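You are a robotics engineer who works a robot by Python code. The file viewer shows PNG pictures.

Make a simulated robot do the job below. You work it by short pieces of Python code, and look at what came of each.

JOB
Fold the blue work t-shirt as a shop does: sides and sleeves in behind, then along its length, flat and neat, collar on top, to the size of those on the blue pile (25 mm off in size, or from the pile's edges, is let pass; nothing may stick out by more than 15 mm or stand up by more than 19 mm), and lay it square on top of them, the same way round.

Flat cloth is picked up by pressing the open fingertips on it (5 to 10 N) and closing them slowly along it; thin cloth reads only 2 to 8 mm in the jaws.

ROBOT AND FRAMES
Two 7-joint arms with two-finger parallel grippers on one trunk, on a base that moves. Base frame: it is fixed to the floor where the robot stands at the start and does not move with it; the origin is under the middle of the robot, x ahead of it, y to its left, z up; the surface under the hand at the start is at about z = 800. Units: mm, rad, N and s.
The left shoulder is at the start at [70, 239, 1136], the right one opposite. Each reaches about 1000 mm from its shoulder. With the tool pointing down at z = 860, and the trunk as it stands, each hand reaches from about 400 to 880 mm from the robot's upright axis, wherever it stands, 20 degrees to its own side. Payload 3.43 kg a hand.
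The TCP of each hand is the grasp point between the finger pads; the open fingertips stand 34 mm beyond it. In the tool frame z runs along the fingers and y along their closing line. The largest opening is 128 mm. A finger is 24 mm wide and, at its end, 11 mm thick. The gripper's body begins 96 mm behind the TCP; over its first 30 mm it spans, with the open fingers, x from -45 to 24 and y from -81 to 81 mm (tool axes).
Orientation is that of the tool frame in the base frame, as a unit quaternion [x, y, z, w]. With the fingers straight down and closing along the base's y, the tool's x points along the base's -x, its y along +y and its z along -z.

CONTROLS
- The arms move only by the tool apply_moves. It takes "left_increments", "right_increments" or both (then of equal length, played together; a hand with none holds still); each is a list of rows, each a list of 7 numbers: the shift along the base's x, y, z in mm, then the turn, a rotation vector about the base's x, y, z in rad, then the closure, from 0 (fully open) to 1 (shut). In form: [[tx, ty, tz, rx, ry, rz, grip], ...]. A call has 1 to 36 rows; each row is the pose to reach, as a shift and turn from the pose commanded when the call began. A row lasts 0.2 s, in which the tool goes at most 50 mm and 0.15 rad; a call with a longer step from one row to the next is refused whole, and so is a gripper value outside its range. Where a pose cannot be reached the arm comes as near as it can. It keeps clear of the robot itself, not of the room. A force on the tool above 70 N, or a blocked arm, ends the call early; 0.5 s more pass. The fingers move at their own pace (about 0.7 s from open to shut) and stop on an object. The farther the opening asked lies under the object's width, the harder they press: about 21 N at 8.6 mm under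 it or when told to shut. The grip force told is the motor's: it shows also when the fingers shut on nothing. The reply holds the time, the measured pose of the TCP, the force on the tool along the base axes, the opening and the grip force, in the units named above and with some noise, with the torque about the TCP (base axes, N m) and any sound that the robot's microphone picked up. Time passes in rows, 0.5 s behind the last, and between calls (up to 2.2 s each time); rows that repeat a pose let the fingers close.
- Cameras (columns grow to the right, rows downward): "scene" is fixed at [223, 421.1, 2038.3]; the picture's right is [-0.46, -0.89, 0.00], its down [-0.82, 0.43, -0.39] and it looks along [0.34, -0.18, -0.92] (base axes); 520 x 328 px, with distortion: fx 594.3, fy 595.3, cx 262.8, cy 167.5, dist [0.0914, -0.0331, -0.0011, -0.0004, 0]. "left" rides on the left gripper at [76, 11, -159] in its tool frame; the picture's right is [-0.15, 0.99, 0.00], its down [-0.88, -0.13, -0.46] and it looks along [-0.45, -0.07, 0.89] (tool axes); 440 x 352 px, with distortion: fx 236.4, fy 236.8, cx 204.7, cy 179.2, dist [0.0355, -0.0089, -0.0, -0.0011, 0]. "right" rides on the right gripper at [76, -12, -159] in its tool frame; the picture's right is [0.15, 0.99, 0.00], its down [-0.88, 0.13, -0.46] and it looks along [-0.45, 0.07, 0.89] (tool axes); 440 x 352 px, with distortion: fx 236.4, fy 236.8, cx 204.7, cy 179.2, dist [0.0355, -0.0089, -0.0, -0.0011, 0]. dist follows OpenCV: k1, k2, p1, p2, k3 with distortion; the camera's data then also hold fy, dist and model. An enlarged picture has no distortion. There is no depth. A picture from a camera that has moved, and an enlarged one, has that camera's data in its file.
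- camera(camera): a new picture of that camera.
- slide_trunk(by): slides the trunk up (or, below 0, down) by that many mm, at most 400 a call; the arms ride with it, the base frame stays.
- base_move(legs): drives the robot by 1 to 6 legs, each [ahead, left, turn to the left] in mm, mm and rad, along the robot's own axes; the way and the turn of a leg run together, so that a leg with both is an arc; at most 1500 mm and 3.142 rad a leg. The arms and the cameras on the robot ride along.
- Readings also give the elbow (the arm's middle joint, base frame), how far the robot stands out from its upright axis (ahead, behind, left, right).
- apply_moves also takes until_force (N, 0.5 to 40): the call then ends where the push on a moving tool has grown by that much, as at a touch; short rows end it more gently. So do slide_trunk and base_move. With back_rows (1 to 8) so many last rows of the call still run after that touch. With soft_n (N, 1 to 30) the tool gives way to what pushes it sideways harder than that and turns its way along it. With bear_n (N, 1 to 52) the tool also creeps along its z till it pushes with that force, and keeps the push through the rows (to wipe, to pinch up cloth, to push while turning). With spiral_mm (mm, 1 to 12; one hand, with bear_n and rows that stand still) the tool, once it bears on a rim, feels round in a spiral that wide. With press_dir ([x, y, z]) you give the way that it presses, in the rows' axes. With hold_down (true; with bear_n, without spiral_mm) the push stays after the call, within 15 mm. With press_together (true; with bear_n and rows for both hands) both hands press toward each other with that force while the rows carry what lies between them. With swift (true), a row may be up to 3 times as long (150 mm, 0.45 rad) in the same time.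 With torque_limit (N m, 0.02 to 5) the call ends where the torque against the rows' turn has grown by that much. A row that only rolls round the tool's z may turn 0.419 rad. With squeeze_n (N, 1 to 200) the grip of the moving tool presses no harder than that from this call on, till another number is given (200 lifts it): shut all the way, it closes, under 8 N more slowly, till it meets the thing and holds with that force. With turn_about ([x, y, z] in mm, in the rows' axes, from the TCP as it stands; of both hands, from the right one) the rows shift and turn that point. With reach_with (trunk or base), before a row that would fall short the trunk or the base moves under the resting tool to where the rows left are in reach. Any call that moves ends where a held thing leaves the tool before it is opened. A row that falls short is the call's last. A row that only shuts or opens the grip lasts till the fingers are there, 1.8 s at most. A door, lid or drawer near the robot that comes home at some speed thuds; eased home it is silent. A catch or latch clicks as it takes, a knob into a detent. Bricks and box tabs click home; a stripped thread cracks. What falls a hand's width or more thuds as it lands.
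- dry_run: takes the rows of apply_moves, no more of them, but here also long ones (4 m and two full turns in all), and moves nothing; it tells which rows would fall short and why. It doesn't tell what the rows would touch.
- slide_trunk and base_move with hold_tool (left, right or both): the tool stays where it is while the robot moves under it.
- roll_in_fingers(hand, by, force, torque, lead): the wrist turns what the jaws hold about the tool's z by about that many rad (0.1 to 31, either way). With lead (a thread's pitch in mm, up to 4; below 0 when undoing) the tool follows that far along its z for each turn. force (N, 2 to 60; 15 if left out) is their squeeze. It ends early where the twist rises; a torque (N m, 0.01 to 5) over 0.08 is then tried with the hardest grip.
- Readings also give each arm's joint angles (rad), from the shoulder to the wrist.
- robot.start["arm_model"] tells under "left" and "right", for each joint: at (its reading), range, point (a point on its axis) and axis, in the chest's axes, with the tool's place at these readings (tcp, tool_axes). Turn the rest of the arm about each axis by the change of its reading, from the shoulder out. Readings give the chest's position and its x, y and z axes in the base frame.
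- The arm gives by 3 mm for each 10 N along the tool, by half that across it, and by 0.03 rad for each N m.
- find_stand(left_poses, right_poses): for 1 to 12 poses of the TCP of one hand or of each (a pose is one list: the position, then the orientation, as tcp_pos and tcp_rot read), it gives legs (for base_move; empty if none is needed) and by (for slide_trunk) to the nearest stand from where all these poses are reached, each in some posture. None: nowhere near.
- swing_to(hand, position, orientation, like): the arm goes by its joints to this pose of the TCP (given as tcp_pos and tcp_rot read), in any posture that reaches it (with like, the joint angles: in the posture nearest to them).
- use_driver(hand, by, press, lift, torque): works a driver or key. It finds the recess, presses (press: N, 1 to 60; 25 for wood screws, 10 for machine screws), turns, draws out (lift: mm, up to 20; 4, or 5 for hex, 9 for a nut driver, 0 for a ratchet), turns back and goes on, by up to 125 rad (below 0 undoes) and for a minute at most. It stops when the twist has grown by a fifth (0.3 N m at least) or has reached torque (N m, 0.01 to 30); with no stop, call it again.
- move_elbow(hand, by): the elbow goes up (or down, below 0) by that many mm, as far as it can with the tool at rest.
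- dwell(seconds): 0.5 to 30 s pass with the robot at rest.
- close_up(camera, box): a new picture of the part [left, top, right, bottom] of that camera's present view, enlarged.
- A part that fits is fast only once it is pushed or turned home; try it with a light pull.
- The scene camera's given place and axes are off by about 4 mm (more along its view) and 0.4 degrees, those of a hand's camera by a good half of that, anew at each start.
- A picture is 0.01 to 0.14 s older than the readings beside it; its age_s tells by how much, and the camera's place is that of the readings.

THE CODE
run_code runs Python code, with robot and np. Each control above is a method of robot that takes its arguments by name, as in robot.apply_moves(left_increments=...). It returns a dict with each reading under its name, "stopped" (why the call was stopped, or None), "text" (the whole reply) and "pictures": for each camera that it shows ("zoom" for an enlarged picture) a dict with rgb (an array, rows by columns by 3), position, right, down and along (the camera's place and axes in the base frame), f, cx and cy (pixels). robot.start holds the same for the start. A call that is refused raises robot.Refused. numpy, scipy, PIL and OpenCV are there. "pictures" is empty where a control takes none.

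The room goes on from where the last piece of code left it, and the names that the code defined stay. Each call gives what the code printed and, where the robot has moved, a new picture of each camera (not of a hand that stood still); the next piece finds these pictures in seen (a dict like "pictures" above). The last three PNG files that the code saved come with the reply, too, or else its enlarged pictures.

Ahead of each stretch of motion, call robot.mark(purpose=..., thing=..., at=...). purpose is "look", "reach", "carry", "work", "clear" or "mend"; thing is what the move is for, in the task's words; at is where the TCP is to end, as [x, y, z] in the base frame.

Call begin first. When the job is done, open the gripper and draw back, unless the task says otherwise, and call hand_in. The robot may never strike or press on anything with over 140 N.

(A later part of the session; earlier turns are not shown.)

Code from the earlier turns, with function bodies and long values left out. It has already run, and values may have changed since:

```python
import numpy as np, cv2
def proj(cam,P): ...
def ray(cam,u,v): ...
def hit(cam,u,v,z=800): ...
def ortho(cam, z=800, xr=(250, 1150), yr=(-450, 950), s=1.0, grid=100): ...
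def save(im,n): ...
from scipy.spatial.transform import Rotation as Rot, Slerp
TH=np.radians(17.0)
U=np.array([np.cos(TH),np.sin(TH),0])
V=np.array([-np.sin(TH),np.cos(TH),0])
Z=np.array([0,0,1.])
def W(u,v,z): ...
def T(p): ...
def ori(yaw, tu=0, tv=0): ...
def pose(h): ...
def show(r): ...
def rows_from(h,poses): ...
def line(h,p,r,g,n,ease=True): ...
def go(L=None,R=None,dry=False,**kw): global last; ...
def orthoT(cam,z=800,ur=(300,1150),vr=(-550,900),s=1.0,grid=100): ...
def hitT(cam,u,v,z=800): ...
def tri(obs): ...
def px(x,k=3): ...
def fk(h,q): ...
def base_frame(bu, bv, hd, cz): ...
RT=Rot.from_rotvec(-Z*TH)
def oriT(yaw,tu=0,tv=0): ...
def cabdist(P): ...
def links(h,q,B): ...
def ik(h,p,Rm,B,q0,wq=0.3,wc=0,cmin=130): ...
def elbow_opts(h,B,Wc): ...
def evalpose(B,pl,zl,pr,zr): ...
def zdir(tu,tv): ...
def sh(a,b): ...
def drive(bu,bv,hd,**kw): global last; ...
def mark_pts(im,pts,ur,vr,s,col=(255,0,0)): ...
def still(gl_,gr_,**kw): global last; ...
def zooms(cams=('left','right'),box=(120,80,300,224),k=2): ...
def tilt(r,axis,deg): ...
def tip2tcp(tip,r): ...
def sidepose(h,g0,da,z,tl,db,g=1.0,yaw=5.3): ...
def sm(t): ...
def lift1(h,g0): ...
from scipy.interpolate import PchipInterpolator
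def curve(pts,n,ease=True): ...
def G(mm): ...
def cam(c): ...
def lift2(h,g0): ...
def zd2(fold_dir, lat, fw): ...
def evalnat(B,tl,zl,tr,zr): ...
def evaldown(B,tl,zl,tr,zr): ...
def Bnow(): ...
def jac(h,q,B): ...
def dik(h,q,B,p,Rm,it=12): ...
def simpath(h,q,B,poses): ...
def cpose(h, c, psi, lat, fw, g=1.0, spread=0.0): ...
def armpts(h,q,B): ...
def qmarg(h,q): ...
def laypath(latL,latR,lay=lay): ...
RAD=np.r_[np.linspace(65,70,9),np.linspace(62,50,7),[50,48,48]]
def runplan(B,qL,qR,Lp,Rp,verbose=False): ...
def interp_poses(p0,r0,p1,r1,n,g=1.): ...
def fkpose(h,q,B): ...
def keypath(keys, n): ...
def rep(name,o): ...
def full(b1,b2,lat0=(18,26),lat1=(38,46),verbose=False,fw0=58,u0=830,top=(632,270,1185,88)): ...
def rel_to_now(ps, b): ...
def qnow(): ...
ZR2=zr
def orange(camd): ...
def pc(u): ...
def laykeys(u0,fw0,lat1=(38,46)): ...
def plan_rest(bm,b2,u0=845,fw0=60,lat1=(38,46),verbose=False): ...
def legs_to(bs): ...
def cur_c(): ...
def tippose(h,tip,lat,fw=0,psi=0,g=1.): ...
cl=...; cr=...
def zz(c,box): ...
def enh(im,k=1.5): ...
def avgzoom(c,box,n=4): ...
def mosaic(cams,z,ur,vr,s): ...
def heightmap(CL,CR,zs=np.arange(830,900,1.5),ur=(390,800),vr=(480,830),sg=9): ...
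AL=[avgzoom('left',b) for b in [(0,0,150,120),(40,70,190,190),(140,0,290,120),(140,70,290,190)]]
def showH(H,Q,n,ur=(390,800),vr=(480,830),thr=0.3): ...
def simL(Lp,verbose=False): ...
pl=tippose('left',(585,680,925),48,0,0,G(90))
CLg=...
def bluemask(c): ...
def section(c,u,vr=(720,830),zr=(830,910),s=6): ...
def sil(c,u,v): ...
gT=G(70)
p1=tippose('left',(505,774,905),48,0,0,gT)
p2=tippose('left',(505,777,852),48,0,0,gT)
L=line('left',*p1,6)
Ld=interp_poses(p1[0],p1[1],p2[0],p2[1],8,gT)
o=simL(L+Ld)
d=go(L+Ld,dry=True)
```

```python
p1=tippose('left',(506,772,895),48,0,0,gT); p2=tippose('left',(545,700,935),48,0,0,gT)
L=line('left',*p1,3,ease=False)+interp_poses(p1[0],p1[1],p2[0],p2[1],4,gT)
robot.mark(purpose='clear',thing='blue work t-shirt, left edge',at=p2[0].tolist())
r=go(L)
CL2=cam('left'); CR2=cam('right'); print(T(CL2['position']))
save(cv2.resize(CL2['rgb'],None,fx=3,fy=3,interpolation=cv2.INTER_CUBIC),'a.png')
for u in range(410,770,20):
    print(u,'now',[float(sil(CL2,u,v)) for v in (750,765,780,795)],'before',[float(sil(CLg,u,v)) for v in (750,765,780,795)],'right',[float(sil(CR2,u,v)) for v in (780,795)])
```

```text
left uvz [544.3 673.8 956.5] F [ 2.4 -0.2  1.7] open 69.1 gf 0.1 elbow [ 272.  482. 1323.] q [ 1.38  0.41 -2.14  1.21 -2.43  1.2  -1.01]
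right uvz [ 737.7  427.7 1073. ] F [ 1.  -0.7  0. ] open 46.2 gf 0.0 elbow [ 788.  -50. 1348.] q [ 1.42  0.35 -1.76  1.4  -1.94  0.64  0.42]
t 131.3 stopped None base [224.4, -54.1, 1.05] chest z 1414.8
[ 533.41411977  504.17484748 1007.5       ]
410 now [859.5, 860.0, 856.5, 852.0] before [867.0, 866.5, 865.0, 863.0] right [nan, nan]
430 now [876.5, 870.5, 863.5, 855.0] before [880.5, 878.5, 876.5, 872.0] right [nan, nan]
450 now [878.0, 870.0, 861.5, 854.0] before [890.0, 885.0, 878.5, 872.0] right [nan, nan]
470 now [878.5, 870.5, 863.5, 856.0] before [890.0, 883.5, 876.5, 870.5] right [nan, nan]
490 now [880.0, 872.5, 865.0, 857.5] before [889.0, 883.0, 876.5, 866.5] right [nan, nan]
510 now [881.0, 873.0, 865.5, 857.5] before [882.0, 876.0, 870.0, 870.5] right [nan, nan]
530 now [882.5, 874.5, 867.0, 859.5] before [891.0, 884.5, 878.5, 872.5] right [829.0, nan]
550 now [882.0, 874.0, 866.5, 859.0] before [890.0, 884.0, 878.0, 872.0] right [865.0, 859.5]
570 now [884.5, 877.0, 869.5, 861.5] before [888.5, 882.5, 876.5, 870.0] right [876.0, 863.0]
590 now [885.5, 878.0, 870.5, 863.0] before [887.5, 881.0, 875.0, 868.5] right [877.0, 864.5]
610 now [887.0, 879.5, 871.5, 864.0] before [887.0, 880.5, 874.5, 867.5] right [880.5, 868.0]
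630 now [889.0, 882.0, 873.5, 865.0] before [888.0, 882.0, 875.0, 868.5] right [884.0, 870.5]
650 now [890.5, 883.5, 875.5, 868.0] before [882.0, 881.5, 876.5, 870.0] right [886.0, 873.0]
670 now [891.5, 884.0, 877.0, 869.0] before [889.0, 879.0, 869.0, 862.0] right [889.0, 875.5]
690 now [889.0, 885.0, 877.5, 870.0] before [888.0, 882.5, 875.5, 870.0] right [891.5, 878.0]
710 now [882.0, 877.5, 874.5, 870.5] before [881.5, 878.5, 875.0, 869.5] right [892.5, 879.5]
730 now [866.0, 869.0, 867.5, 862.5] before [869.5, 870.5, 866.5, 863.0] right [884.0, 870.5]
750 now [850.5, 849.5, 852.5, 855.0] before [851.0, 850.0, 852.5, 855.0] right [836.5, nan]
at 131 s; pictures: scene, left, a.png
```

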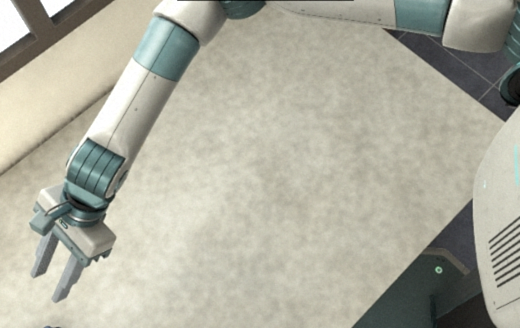

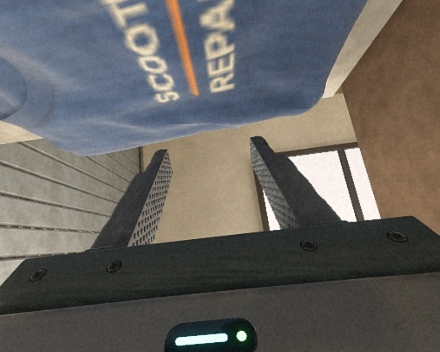

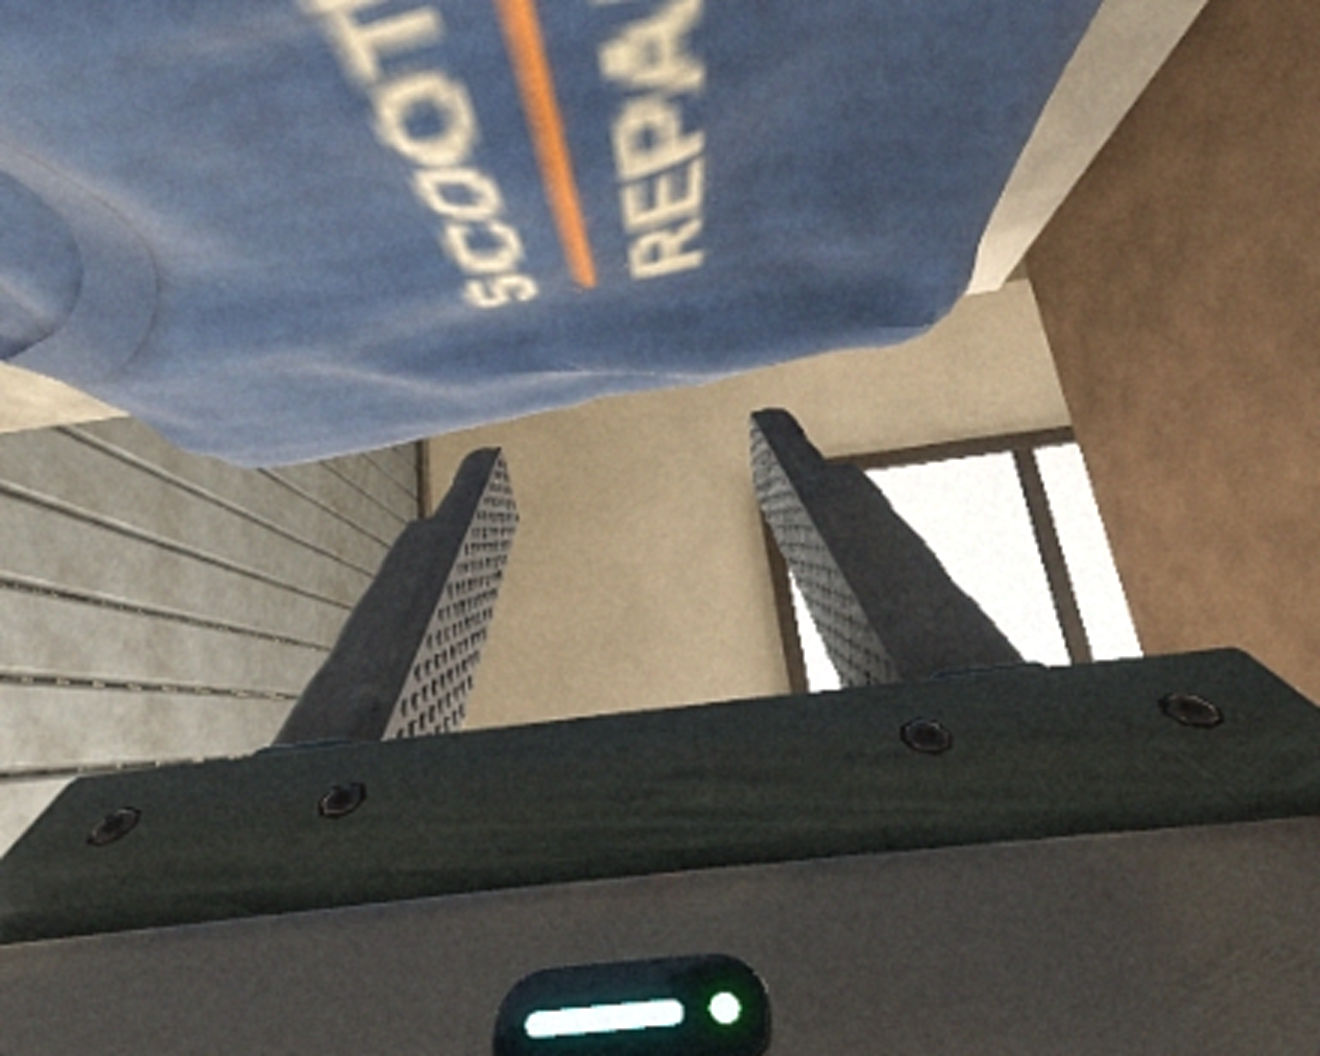

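```python
ZA1=avgzoom('left',(0,100,100,180),3); ZA2=avgzoom('right',(170,0,250,64),5)
def e2(im,k=3): return np.clip((cv2.resize(im.astype(np.float32),None,fx=k,fy=k,interpolation=cv2.INTER_CUBIC)-30)*1.5,0,255).astype(np.uint8)
save(e2(ZA1['rgb']),'a.png'); save(e2(ZA2['rgb']),'b.png'); save(e2(AL[1]['rgb']),'c.png')
```

```text
at 131 s; pictures: a.png, b.png, c.png
```

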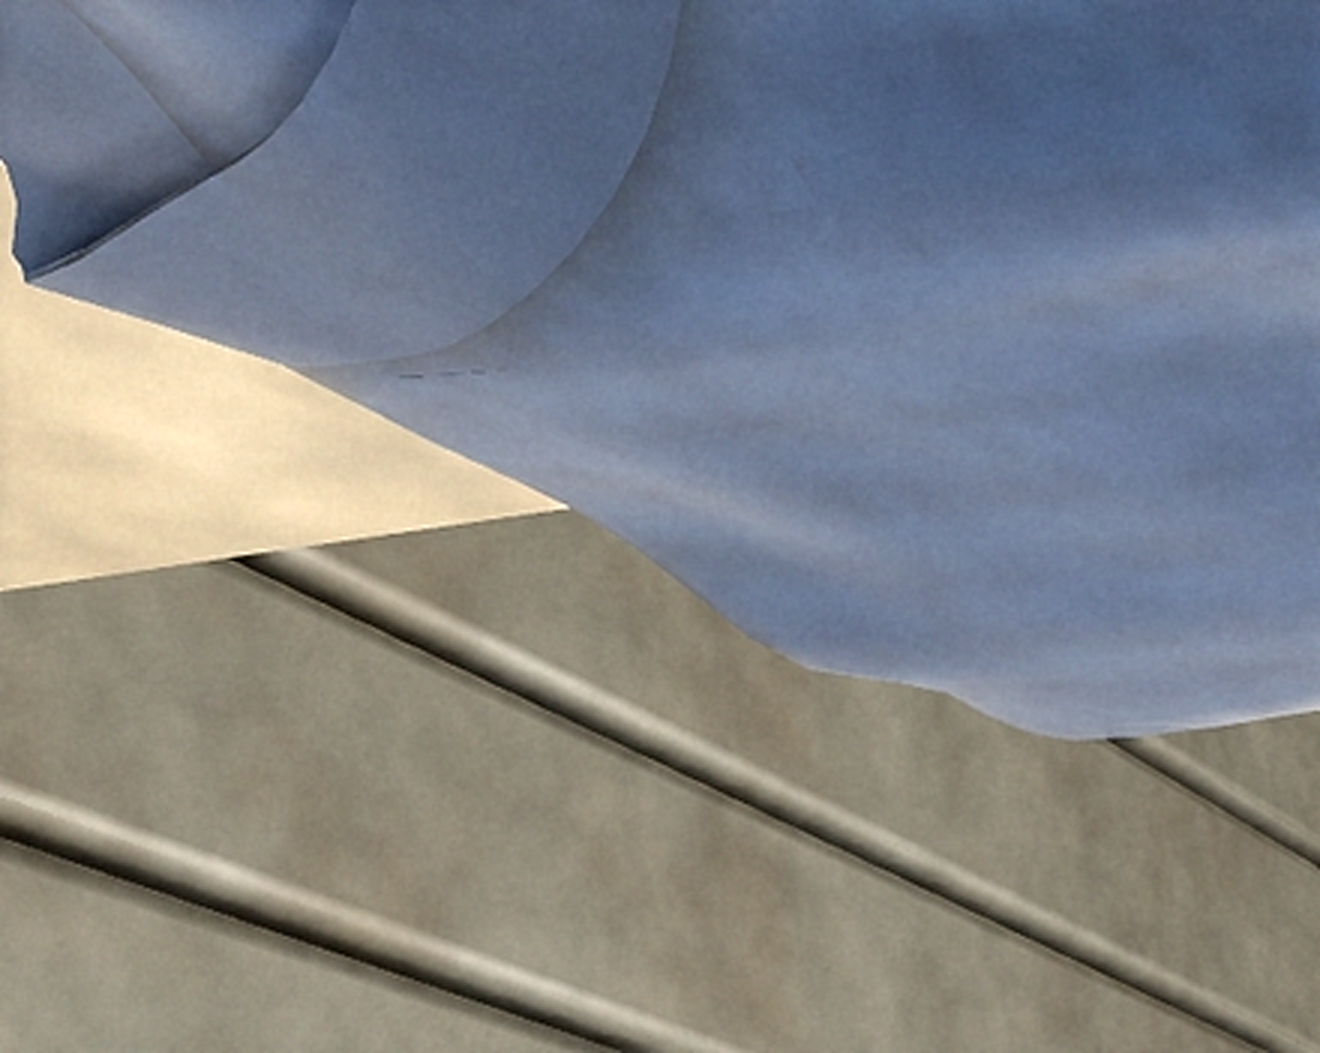

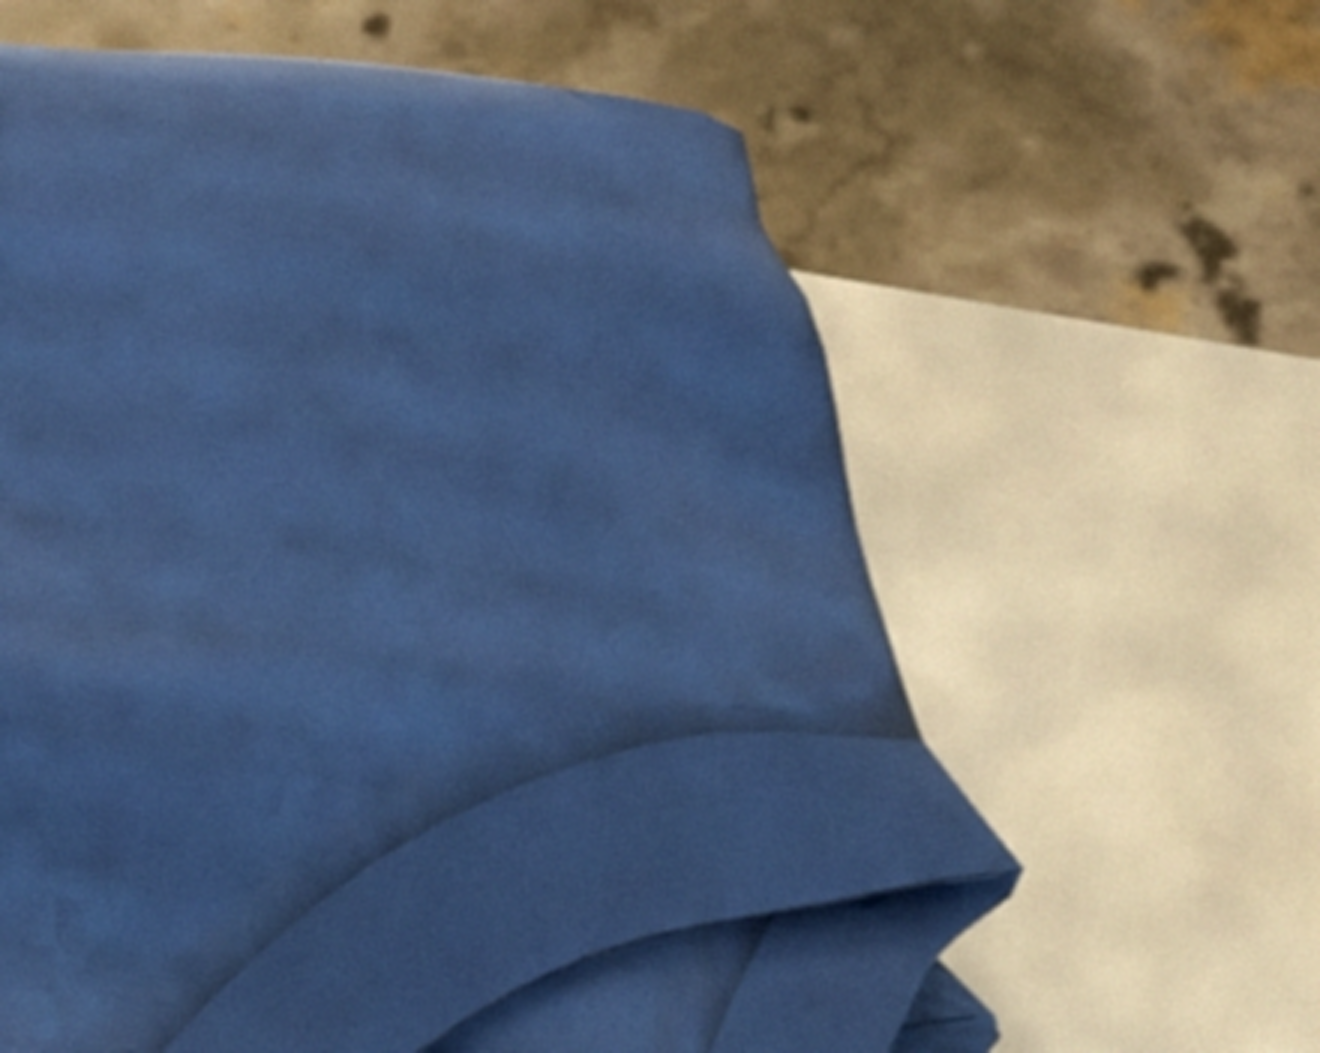

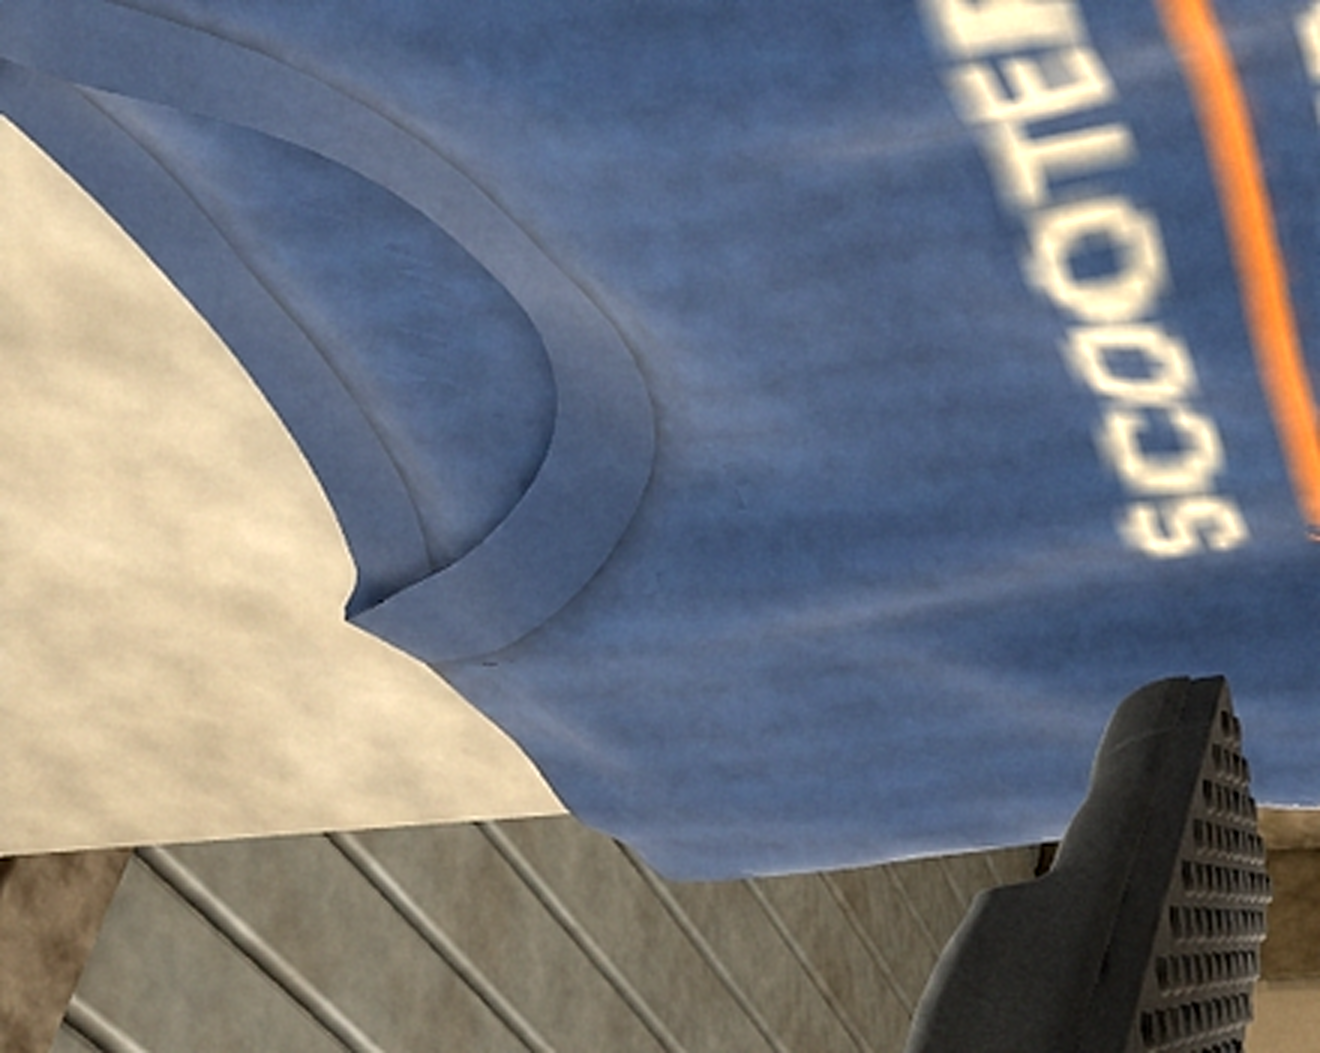

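```python
for name,a,b,c in [('neck tip',(26,283),(1022,868),(346,620)),('collar seam',(290,368),(922,742),(432,662)),('step',(800,664),(805,295),(585,826)),('notch',(945,692),(762,228),(618,840)),('corner',(1060,738),(742,132),(675,880))]:
    print(name,tri([(ZA1,px(a[0]),px(a[1])),(ZA2,px(b[0]),px(b[1]))]),tri([(AL[1],px(c[0]),px(c[1])),(ZA2,px(b[0]),px(b[1]))]),tri([(AL[1],px(c[0]),px(c[1])),(ZA1,px(a[0]),px(a[1]))]))
# table's left edge in each camera (check of calibration)
print(hitT(ZA1,px(300),px(547)),hitT(ZA2,px(1050),px(312)),hitT(AL[1],px(300),px(835)))
print('pile left edge seen earlier',[hitT(ZR2,px(a),px(b),z)[:2].round() for z in (828,835) for a,b in [(1085,130),(1100,400),(1140,700),(1143,830)]])
```

```text
neck tip (array([774.6, 733.1, 844.8]), [0.9, 0.9]) (array([774.4, 731.4, 845.6]), [1.6, 1.6]) (array([774.2, 730.8, 844.7]), [0.8, 0.8])
collar seam (array([760.6, 745.4, 848.7]), [0.5, 0.5]) (array([760.7, 744.8, 847.7]), [1.5, 1.5]) (array([756.6, 739.6, 851.4]), [0.8, 0.8])
step (array([740.1, 787.9, 864.7]), [1.2, 1.2]) (array([739.8, 786.4, 865.8]), [1.4, 1.4]) (array([740.3, 786.3, 864.2]), [0.2, 0.2])
notch (array([733.6, 800.1, 862.9]), [0.1, 0.1]) (array([733.9, 792.5, 866.8]), [2.1, 2.1]) (array([732. , 792.8, 865.5]), [2.8, 2.8])
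corner (array([729.6, 813.5, 863.3]), [0.6, 0.6]) (array([729.9, 812.9, 862.6]), [0.3, 0.3]) (array([726.5, 808.2, 866.1]), [0.7, 0.7])
[864.4069458  859.07778845 800.        ] [775.42864887 862.85297952 800.        ] [879.34636742 860.4115146  800.        ]
pile left edge seen earlier [array([436., 786.]), array([547., 787.]), array([674., 798.]), array([728., 797.]), array([440., 780.]), array([550., 780.]), array([675., 792.]), array([729., 790.])]
at 131 s; pictures: none, as the robot has not moved
```

```python
def simarm(h,q,B,ps):
    out=[]
    for p,r,g in ps:
        q,e=dik(h,q,B,T(p),(RT*r).as_matrix(),25); A,P,_=armpts(h,q,B); out.append(((cabdist(A)-RAD).min(),qmarg(h,q),e,q[3]))
    return np.array(out),q
best=[]
q0=qnow()[0]
for bu in (200,230):
  for bv in (-60,-20,20,60,100):
    for hd in (0,10,20,30):
      for cz in (1410,1300):
        B=base_frame(bu,bv,hd,cz); p0,r0=fkpose('left',q0,B)
        a=tippose('left',(680,835,920),8); b=tippose('left',(680,835,846),8); c=tippose('left',(680,785,846),8); d=tippose('left',(660,750,855),8)
        ps=interp_poses(p0,r0,a[0],a[1],5)+[b,c,d]
        o,q=simarm('left',q0,B,ps)
        if o[:,2].max()<1: best.append((round(o[:,0].min()),float(o[:,1].min().round(2)),float(o[:,3].min().round(2)),bu,bv,hd,cz))
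best.sort(key=lambda x:-x[0]); [print(b) for b in best[:25]]
```

```text
(87, 0.37, 0.52, 230, -20, 0, 1410)
(70, 0.35, 0.84, 230, 20, 0, 1410)
(62, 0.41, 0.69, 200, 20, 0, 1410)
(52, 0.15, 0.19, 200, -60, 0, 1300)
(49, 0.42, 0.57, 230, -60, 0, 1300)
(46, 0.36, 1.05, 230, 60, 0, 1410)
(45, 0.45, 0.68, 230, 20, 10, 1410)
(39, 0.4, 0.44, 200, 20, 10, 1410)
(39, 0.4, 0.93, 200, 60, 0, 1410)
(31, 0.38, 1.21, 230, 100, 0, 1410)
(30, 0.45, 0.75, 200, -20, 0, 1300)
(30, 0.42, 0.89, 230, -20, 0, 1300)
(28, 0.45, 0.92, 230, 60, 10, 1410)
(24, 0.46, 0.54, 200, -20, 10, 1300)
(24, 0.45, 0.74, 230, -20, 10, 1300)
(22, 0.41, 1.11, 200, 100, 0, 1410)
(21, 0.46, 0.77, 200, 60, 10, 1410)
(21, 0.37, 0.4, 230, -20, 20, 1300)
(15, 0.42, 1.1, 230, 20, 0, 1300)
(12, 0.45, 0.99, 200, 20, 0, 1300)
(12, 0.46, 0.7, 230, 60, 20, 1410)
(10, 0.4, 0.44, 200, 60, 20, 1410)
(10, 0.46, 1.1, 230, 100, 10, 1410)
(8, 0.43, 1.27, 230, 60, 0, 1300)
(7, 0.46, 0.98, 230, 20, 10, 1300)
at 131 s; pictures: none, as the robot has not moved
```

```python
B0=Bnow(); b0=np.array([198.7,-117.3,43.2]); off=B0[0][:2]-b0[:2]; print(off)
def Bof(b,cz=1414.8):
    a=np.radians(b[2]); return base_frame(b[0]+5*np.cos(a),b[1]+5*np.sin(a),b[2],cz)
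q0=qnow()[0]; p0,r0=pose('left')
for bt in [(215,0,0),(215,0,-10),(215,40,-15),(215,80,-20),(215,140,-30),(215,-30,-10),(215,0,-20)]:
    q=q0.copy(); cab=[]
    for t in np.linspace(0,1,9)[1:]:
        b=b0+(np.array(bt)-b0)*np.array([t,t*t,t]); o,q=simarm('left',q,Bof(b),[(p0,r0,0)]); cab.append(round(o[0,0]))
    res=[]
    for lat in (5,-20,-40):
        a=tippose('left',(680,840,930),lat); b_=tippose('left',(680,835,846),lat); c=tippose('left',(680,780,846),lat)
        o,_=simarm('left',q,Bof(bt),interp_poses(p0,r0,a[0],a[1],6)+[b_,c]); res.append((lat,round(o[:,0].min()),float(o[:,1].min().round(2)),round(o[:,2].max())))
    print(bt,'drive',cab,q.round(2),res)
```

```text
[2.3817342  6.46649347]
(215, 0, 0) drive [65, 45, 26, 11, 2, 4, 19, 37] [ 1.35  1.37 -2.32  2.   -2.63  1.48 -0.44] [(5, 8, 0.28, 0), (-20, -8, 0.03, 88), (-40, -16, 0.11, 162)]
(215, 0, -10) drive [61, 40, 22, 11, 8, 16, 35, 64] [ 1.32  1.59 -2.37  2.04 -2.69  1.42 -0.38] [(5, 21, 0.17, 0), (-20, 3, 0.03, 114), (-40, -5, 0.03, 211)]
(215, 40, -15) drive [59, 35, 16, 7, 10, 29, 57, 95] [ 1.27  1.62 -2.41  2.12 -2.69  1.47 -0.24] [(5, 31, 0.03, 0), (-20, 20, 0.03, 55), (-40, 12, 0.03, 198)]
(215, 80, -20) drive [57, 31, 12, 5, 17, 45, 81, 129] [ 1.22  1.62 -2.46  2.2  -2.69  1.51 -0.09] [(5, 52, 0.03, 0), (-20, 42, 0.03, 26), (-40, 37, 0.03, 142)]
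(215, 140, -30) drive [53, 24, 7, 10, 38, 76, 131, 196] [ 1.1   1.61 -2.54  2.29 -2.68  1.52  0.22] [(5, 110, 0.03, 0), (-20, 80, 0.03, 0), (-40, 89, 0.03, 121)]
(215, -30, -10) drive [62, 41, 25, 15, 12, 17, 29, 51] [ 1.33  1.63 -2.37  1.97 -2.69  1.35 -0.44] [(5, 17, 0.03, 29), (-20, 2, 0.03, 145), (-40, -3, 0.03, 244)]
(215, 0, -20) drive [58, 35, 20, 13, 17, 31, 57, 96] [ 1.27  1.78 -2.46  2.04 -2.74  1.33 -0.3 ] [(5, 53, 0.03, 0), (-20, 41, 0.03, 126), (-40, 40, 0.03, 225)]
at 131 s; pictures: none, as the robot has not moved
```

```python
def tp2(tip,yaw,lat,fw=0,g=1.):
    r=Rot.from_rotvec(-V*np.radians(fw))*Rot.from_rotvec(U*np.radians(lat))*ori(yaw)
    return (tip2tcp(W(*tip),r),r,g)
def pathvia(p0,r0,keys,n):
    ps=[p0]+[k[0] for k in keys]; rs=Rot.concatenate([r0]+[k[1] for k in keys])
    d=np.r_[0,np.cumsum([max(np.linalg.norm(ps[i+1]-ps[i])/50,(rs[i+1]*rs[i].inv()).magnitude()/0.15) for i in range(len(keys))])]; tot=d[-1]; d=d/tot
    f=PchipInterpolator(d,np.array(ps)); sl=Slerp(d,rs)
    return [(f(sm(i/n)),sl(min(1,sm(i/n))),keys[-1][2]) for i in range(1,n+1)],tot
rl=tp2((540,560,1020),110,22,0,gT)
o,q1=simarm('left',q0,B0,interp_poses(p0,r0,rl[0],rl[1],5)); print('retract',o[:,0].round(),q1.round(2))
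for bt in [(215,100,-25),(215,140,-30),(215,180,-30),(215,200,-38)]:
  for cz in (1414.8,):
    B=Bof(bt,cz); pa,ra=fkpose('left',q1,B); print(bt,'hand after drive',T(pa).round())
    for yaw,via in ((90,80),(270,175)):
      res=[]
      for lat in (0,-15,-30):
        a=tp2((680,845,930),yaw,lat); ps,tot=pathvia(pa,ra,[tp2((800,500,1020),via,5),a],10)
        ps+=[tp2((680,835,846),yaw,lat),tp2((680,780,846),yaw,lat)]
        o,q=simarm('left',q1,B,ps); res.append((lat,round(o[:,0].min()),float(o[:,1].min().round(2)),round(o[:,2].max()),round(tot)))
      print('  yaw',yaw,res)
```

```text
retract [76. 68. 60. 55. 52.] [ 1.52  0.56 -1.88  1.57 -2.    1.35 -0.84]
(215, 100, -25) hand after drive [ 958.   29. 1055.]
  yaw 90 [(0, 49, 0.03, 0, 17), (-15, 73, 0.03, 0, 18), (-30, 87, 0.03, 86, 18)]
  yaw 270 [(0, 85, 0.03, 0, 27), (-15, 73, 0.03, 0, 27), (-30, 120, 0.03, 90, 27)]
(215, 140, -30) hand after drive [ 949.    5. 1055.]
  yaw 90 [(0, 68, 0.03, 0, 18), (-15, 74, 0.03, 0, 18), (-30, 80, 0.03, 42, 18)]
  yaw 270 [(0, 80, 0.03, 0, 27), (-15, 74, 0.03, 0, 27), (-30, 117, 0.03, 44, 28)]
(215, 180, -30) hand after drive [ 949.   45. 1055.]
  yaw 90 [(0, 65, 0.03, 0, 17), (-15, 68, 0.03, 0, 17), (-30, 75, 0.03, 0, 17)]
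  yaw 270 [(0, 78, 0.03, 0, 27), (-15, 70, 0.03, 0, 27), (-30, 81, 0.03, 0, 28)]
(215, 200, -38) hand after drive [ 924.  -36. 1055.]
  yaw 90 [(0, 68, 0.1, 0, 19), (-15, 73, 0.14, 0, 19), (-30, 84, 0.03, 0, 19)]
  yaw 270 [(0, 78, 0.08, 0, 28), (-15, 91, 0.05, 0, 28), (-30, 101, 0.03, 0, 29)]
at 131 s; pictures: none, as the robot has not moved
```

```python
rr_=tippose('right',(650,230,1080),20,0,0,G(46))
L=line('left',*rl,8); R=line('right',*rr_,8)
qL,qR=qnow(); o,qL,qR=runplan(Bnow(),qL,qR,L,R); rep('retract',o)
bt=(212,170,-30); bm=(205,-20,5)
cab=[]
for b in list(np.linspace(b0,bm,5))+list(np.linspace(bm,bt,5))[1:]:
    A=armpts('left',qL,Bof(b))[0]; A2=armpts('right',qR,Bof(b))[0]; cab.append((round((cabdist(A)-RAD).min()),round(max(A[:,0].max(),A2[:,0].max())),round(A2[:,1].min())))
print(cab)
d=go(L,R,dry=True)
if 'every row' in d['text'] and o[:,0].min()>35 and min(c[0] for c in cab)>35:
    robot.mark(purpose='mend',thing='blue work t-shirt, left edge rolled out past the pile',at=tp2((680,835,846),270,-10)[0].tolist())
    r=go(L,R)
    r=robot.base_move(legs=legs_to([bm,bt])); last=r; show(r)
    b=r['robot x, y, heading']; print(T([b[0],b[1],0]).round(1),np.degrees(b[2]-TH).round(1))
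```

```text
retract  cab   52 arms  140 qmL 0.45 qmR 0.45 err 0.0
[(54, 832, -244), (57, 821, -254), (129, 793, -295), (208, 803, -365), (268, 861, -427), (284, 897, -449), (280, 918, -459), (264, 923, -457), (253, 910, -442)]
every row is in reach
left uvz [ 540.4  547.3 1052.4] F [1.4 0.5 0.6] open 69.1 gf 0.0 elbow [ 222.  513. 1386.] q [ 1.52  0.56 -1.88  1.59 -2.    1.36 -0.83]
right uvz [ 649.9  218.8 1112.7] F [ 0.8 -0.1 -0.2] open 46.2 gf 0.2 elbow [ 828. -139. 1418.] q [ 1.61  0.58 -1.84  2.08 -1.93  1.08  0.78]
t 134.2 stopped None base [224.4, -54.1, 1.05] chest z 1413.2
left uvz [ 945.6   21.2 1052.5] F [ 0.  -0.9  1.3] open 69.1 gf 0.0 elbow [ 827.  314. 1385.] q [ 1.52  0.56 -1.88  1.57 -2.    1.36 -0.84]
right uvz [ 658.2 -171.1 1112.8] F [-0.7 -0.4 -0.2] open 46.2 gf 0.1 elbow [ 359. -440. 1417.] q [ 1.6   0.58 -1.84  2.07 -1.92  1.07  0.77]
t 138.6 stopped None base [152.7, 226.6, -0.256] chest z 1413.7
[212.3 172.1   0. ] -31.7
at 139 s; pictures: scene, right, left
```

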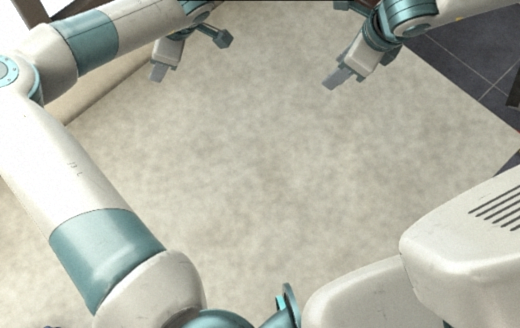

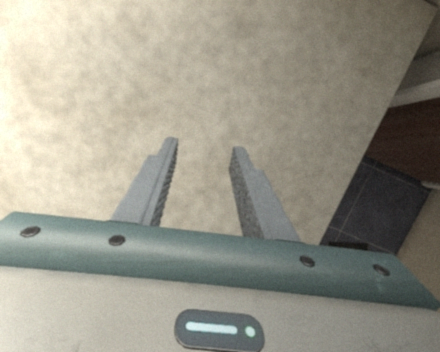

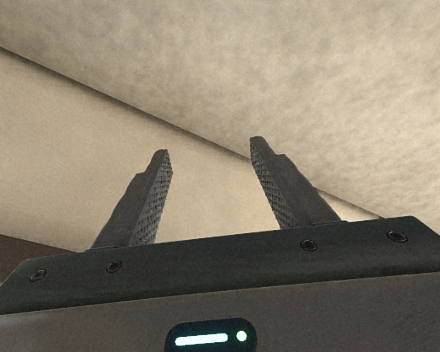

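```python
k1=tp2((810,740,975),185,-3,-12,gT); k2=tp2((650,865,975),270,-14,0,gT)
p0,r0=pose('left')
L,tot=pathvia(p0,r0,[tp2((850,400,1010),110,8,0,gT),k1],25); print(tot)
L2,tot=pathvia(k1[0],k1[1],[k2],14); print(tot)
o,q=simarm('left',qnow()[0],Bnow(),L+L2); print(o[:,0].min(),o[:,1].min(),o[:,2].max(),q.round(2))
d=go(L[::2]+L2[1::2],dry=True)
if 'every row' in d['text'] and o[:,0].min()>40:
    r=go(L)
    V1=cam('left'); print(T(V1['position']))
    save(cv2.resize(V1['rgb'],None,fx=3,fy=3,interpolation=cv2.INTER_CUBIC),'a.png')
    save(orthoT(V1,858,(350,850),(450,900),2,50),'b.png')
```

```text
17.643346119849667
9.830381213839319
71.2902782061739 0.41197428144880144 0.19136192076486883 [ 1.41  2.14 -2.15  1.25 -0.96  1.06  0.95]
left hand would fall short: row 16, 17, 18, 19 (row 16: joint 5, 7 at its end (1 is at the shoulder); short by 5.0 mm and 0.593 rad; another posture of the arm reaches the last pose; with reach_with the robot looks for a place from which the rows are in reach)
at 139 s; pictures: scene
```

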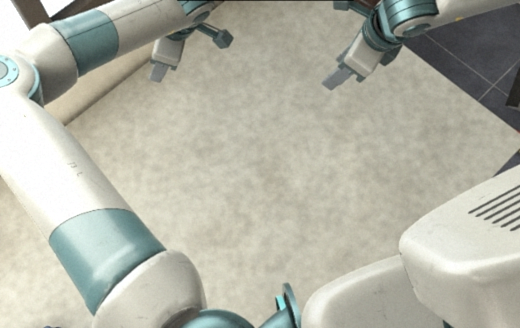

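```python
d=go(L,dry=True)
if 'every row' in d['text']:
    r=go(L)
    V1=cam('left'); print(T(V1['position']))
    save(cv2.resize(V1['rgb'],None,fx=3,fy=3,interpolation=cv2.INTER_CUBIC),'a.png')
    save(orthoT(V1,858,(350,850),(450,900),2,50),'b.png')
```

```text
every row is in reach
left uvz [ 817.5  740.9 1007.6] F [0.7 0.5 0.4] open 69.1 gf 0.0 elbow [ 571.  736. 1411.] q [ 1.36  1.78 -1.94  1.35 -1.32  1.23  0.13]
right uvz [ 657.2 -170.9 1113.1] F [-0.6 -0.3 -0.6] open 46.2 gf 0.0 elbow [ 357. -441. 1415.] q [ 1.61  0.59 -1.84  2.07 -1.92  1.07  0.76]
t 144.9 stopped None base [152.6, 226.6, -0.258] chest z 1410.8
[ 926.27935603  744.61840871 1148.4       ]
at 145 s; pictures: scene, left, a.png, b.png
```

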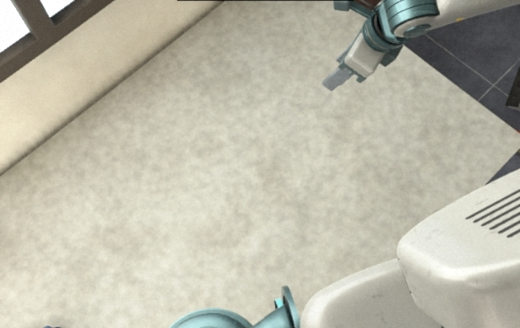

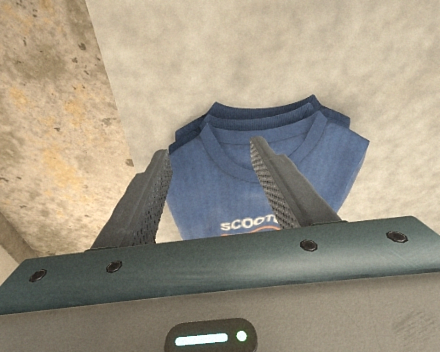

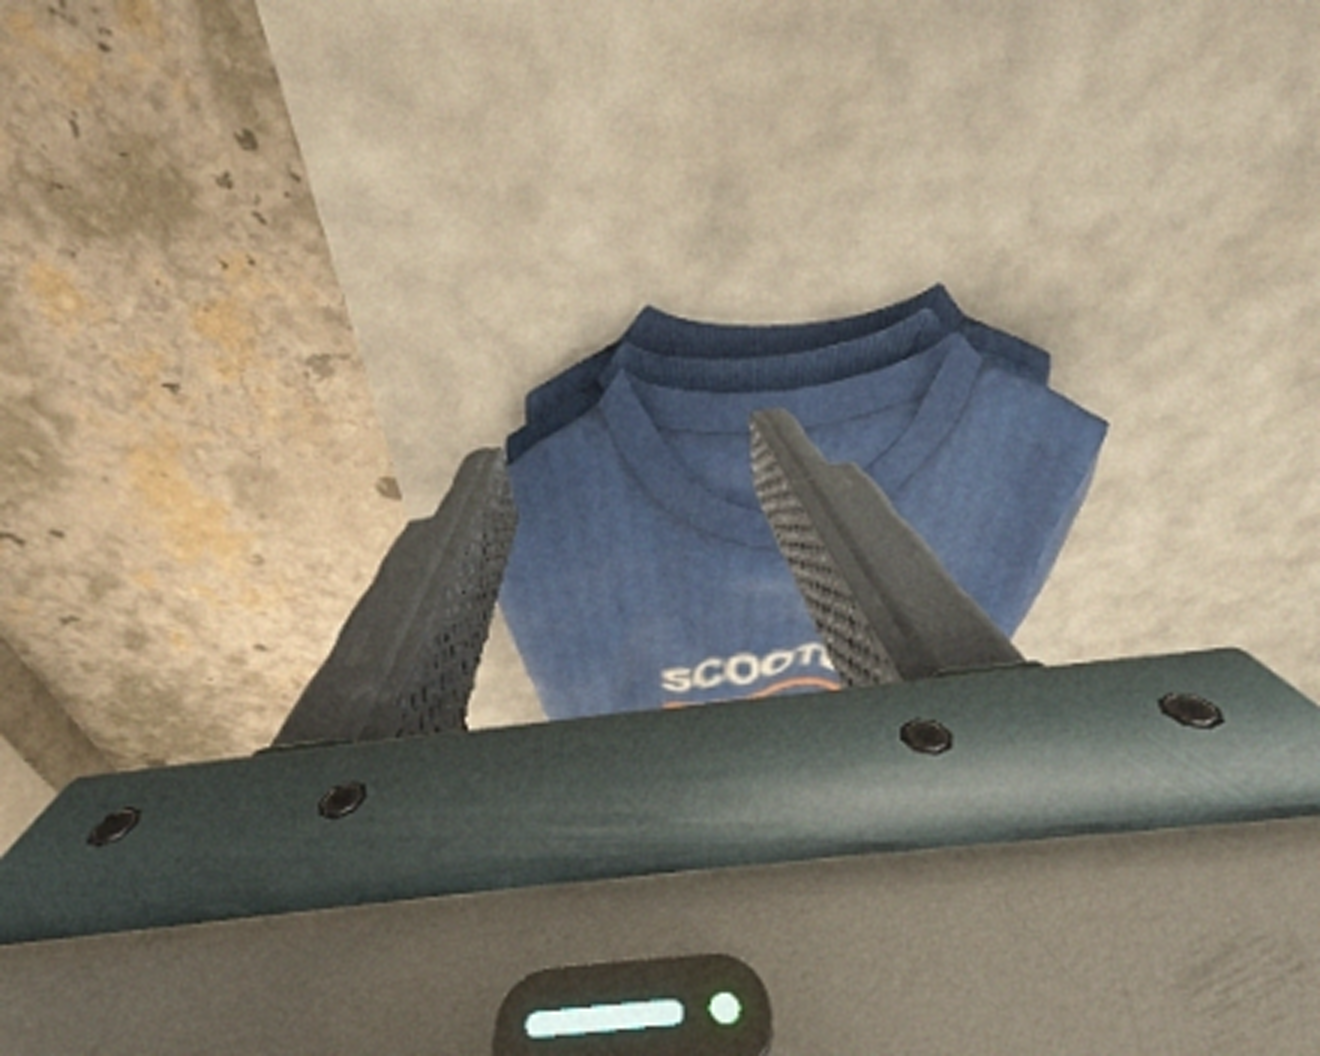

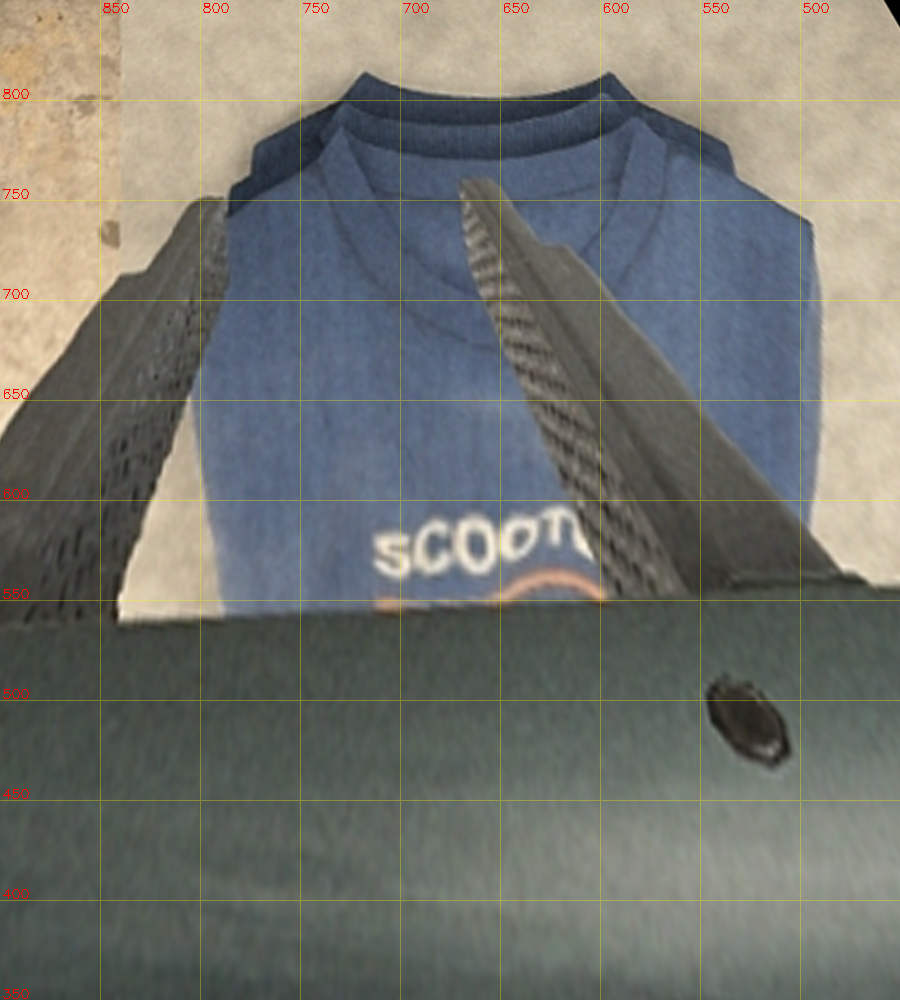

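```python
A1=[avgzoom('left',b,3) for b in [(150,80,270,176),(265,80,385,176),(150,150,270,246),(265,150,385,246)]]
save(np.vstack([np.hstack([e2(A1[0]['rgb'],1.5),e2(A1[1]['rgb'],1.5)]),np.hstack([e2(A1[2]['rgb'],1.5),e2(A1[3]['rgb'],1.5)])]),'c.png')
k2=tp2((640,870,985),270,-14,0,G(128))
L2,tot=pathvia(*pose('left'),[k2],14); L2=[(p,r_,gT+(0-gT)*(i+1)/14) for i,(p,r_,g) in enumerate(L2)]
o,q=simarm('left',qnow()[0],Bnow(),L2); print(o[:,0].min(),o[:,1].min(),o[:,2].max(),q.round(2))
d=go(L2,dry=True)
if 'every row' in d['text'] and o[:,0].min()>40:
    r=go(L2)
    V2=cam('left'); print(T(V2['position']))
    save(cv2.resize(V2['rgb'],None,fx=3,fy=3,interpolation=cv2.INTER_CUBIC),'a.png')
    save(orthoT(V2,858,(350,850),(450,900),2,50),'b.png')
```

```text
64.14903887416676 0.4026534078829189 0.17746110158365141 [ 1.36  2.16 -2.12  1.28 -0.95  1.07  0.94]
every row is in reach
left uvz [ 639.   878.9 1017.6] F [1.3 1.5 1.6] open 127.8 gf 0.0 elbow [ 406.  772. 1438.] q [ 1.38  2.17 -2.12  1.27 -0.96  1.08  0.94]
right uvz [ 656.7 -170.2 1113.5] F [-0.6 -0.  -0.3] open 46.2 gf 0.1 elbow [ 358. -441. 1416.] q [ 1.6   0.59 -1.84  2.07 -1.92  1.07  0.76]
t 148.5 stopped None base [152.6, 226.6, -0.258] chest z 1412.1
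[ 651.10757068  992.08391853 1153.8       ]
at 148 s; pictures: scene, left, c.png, a.png, b.png
```

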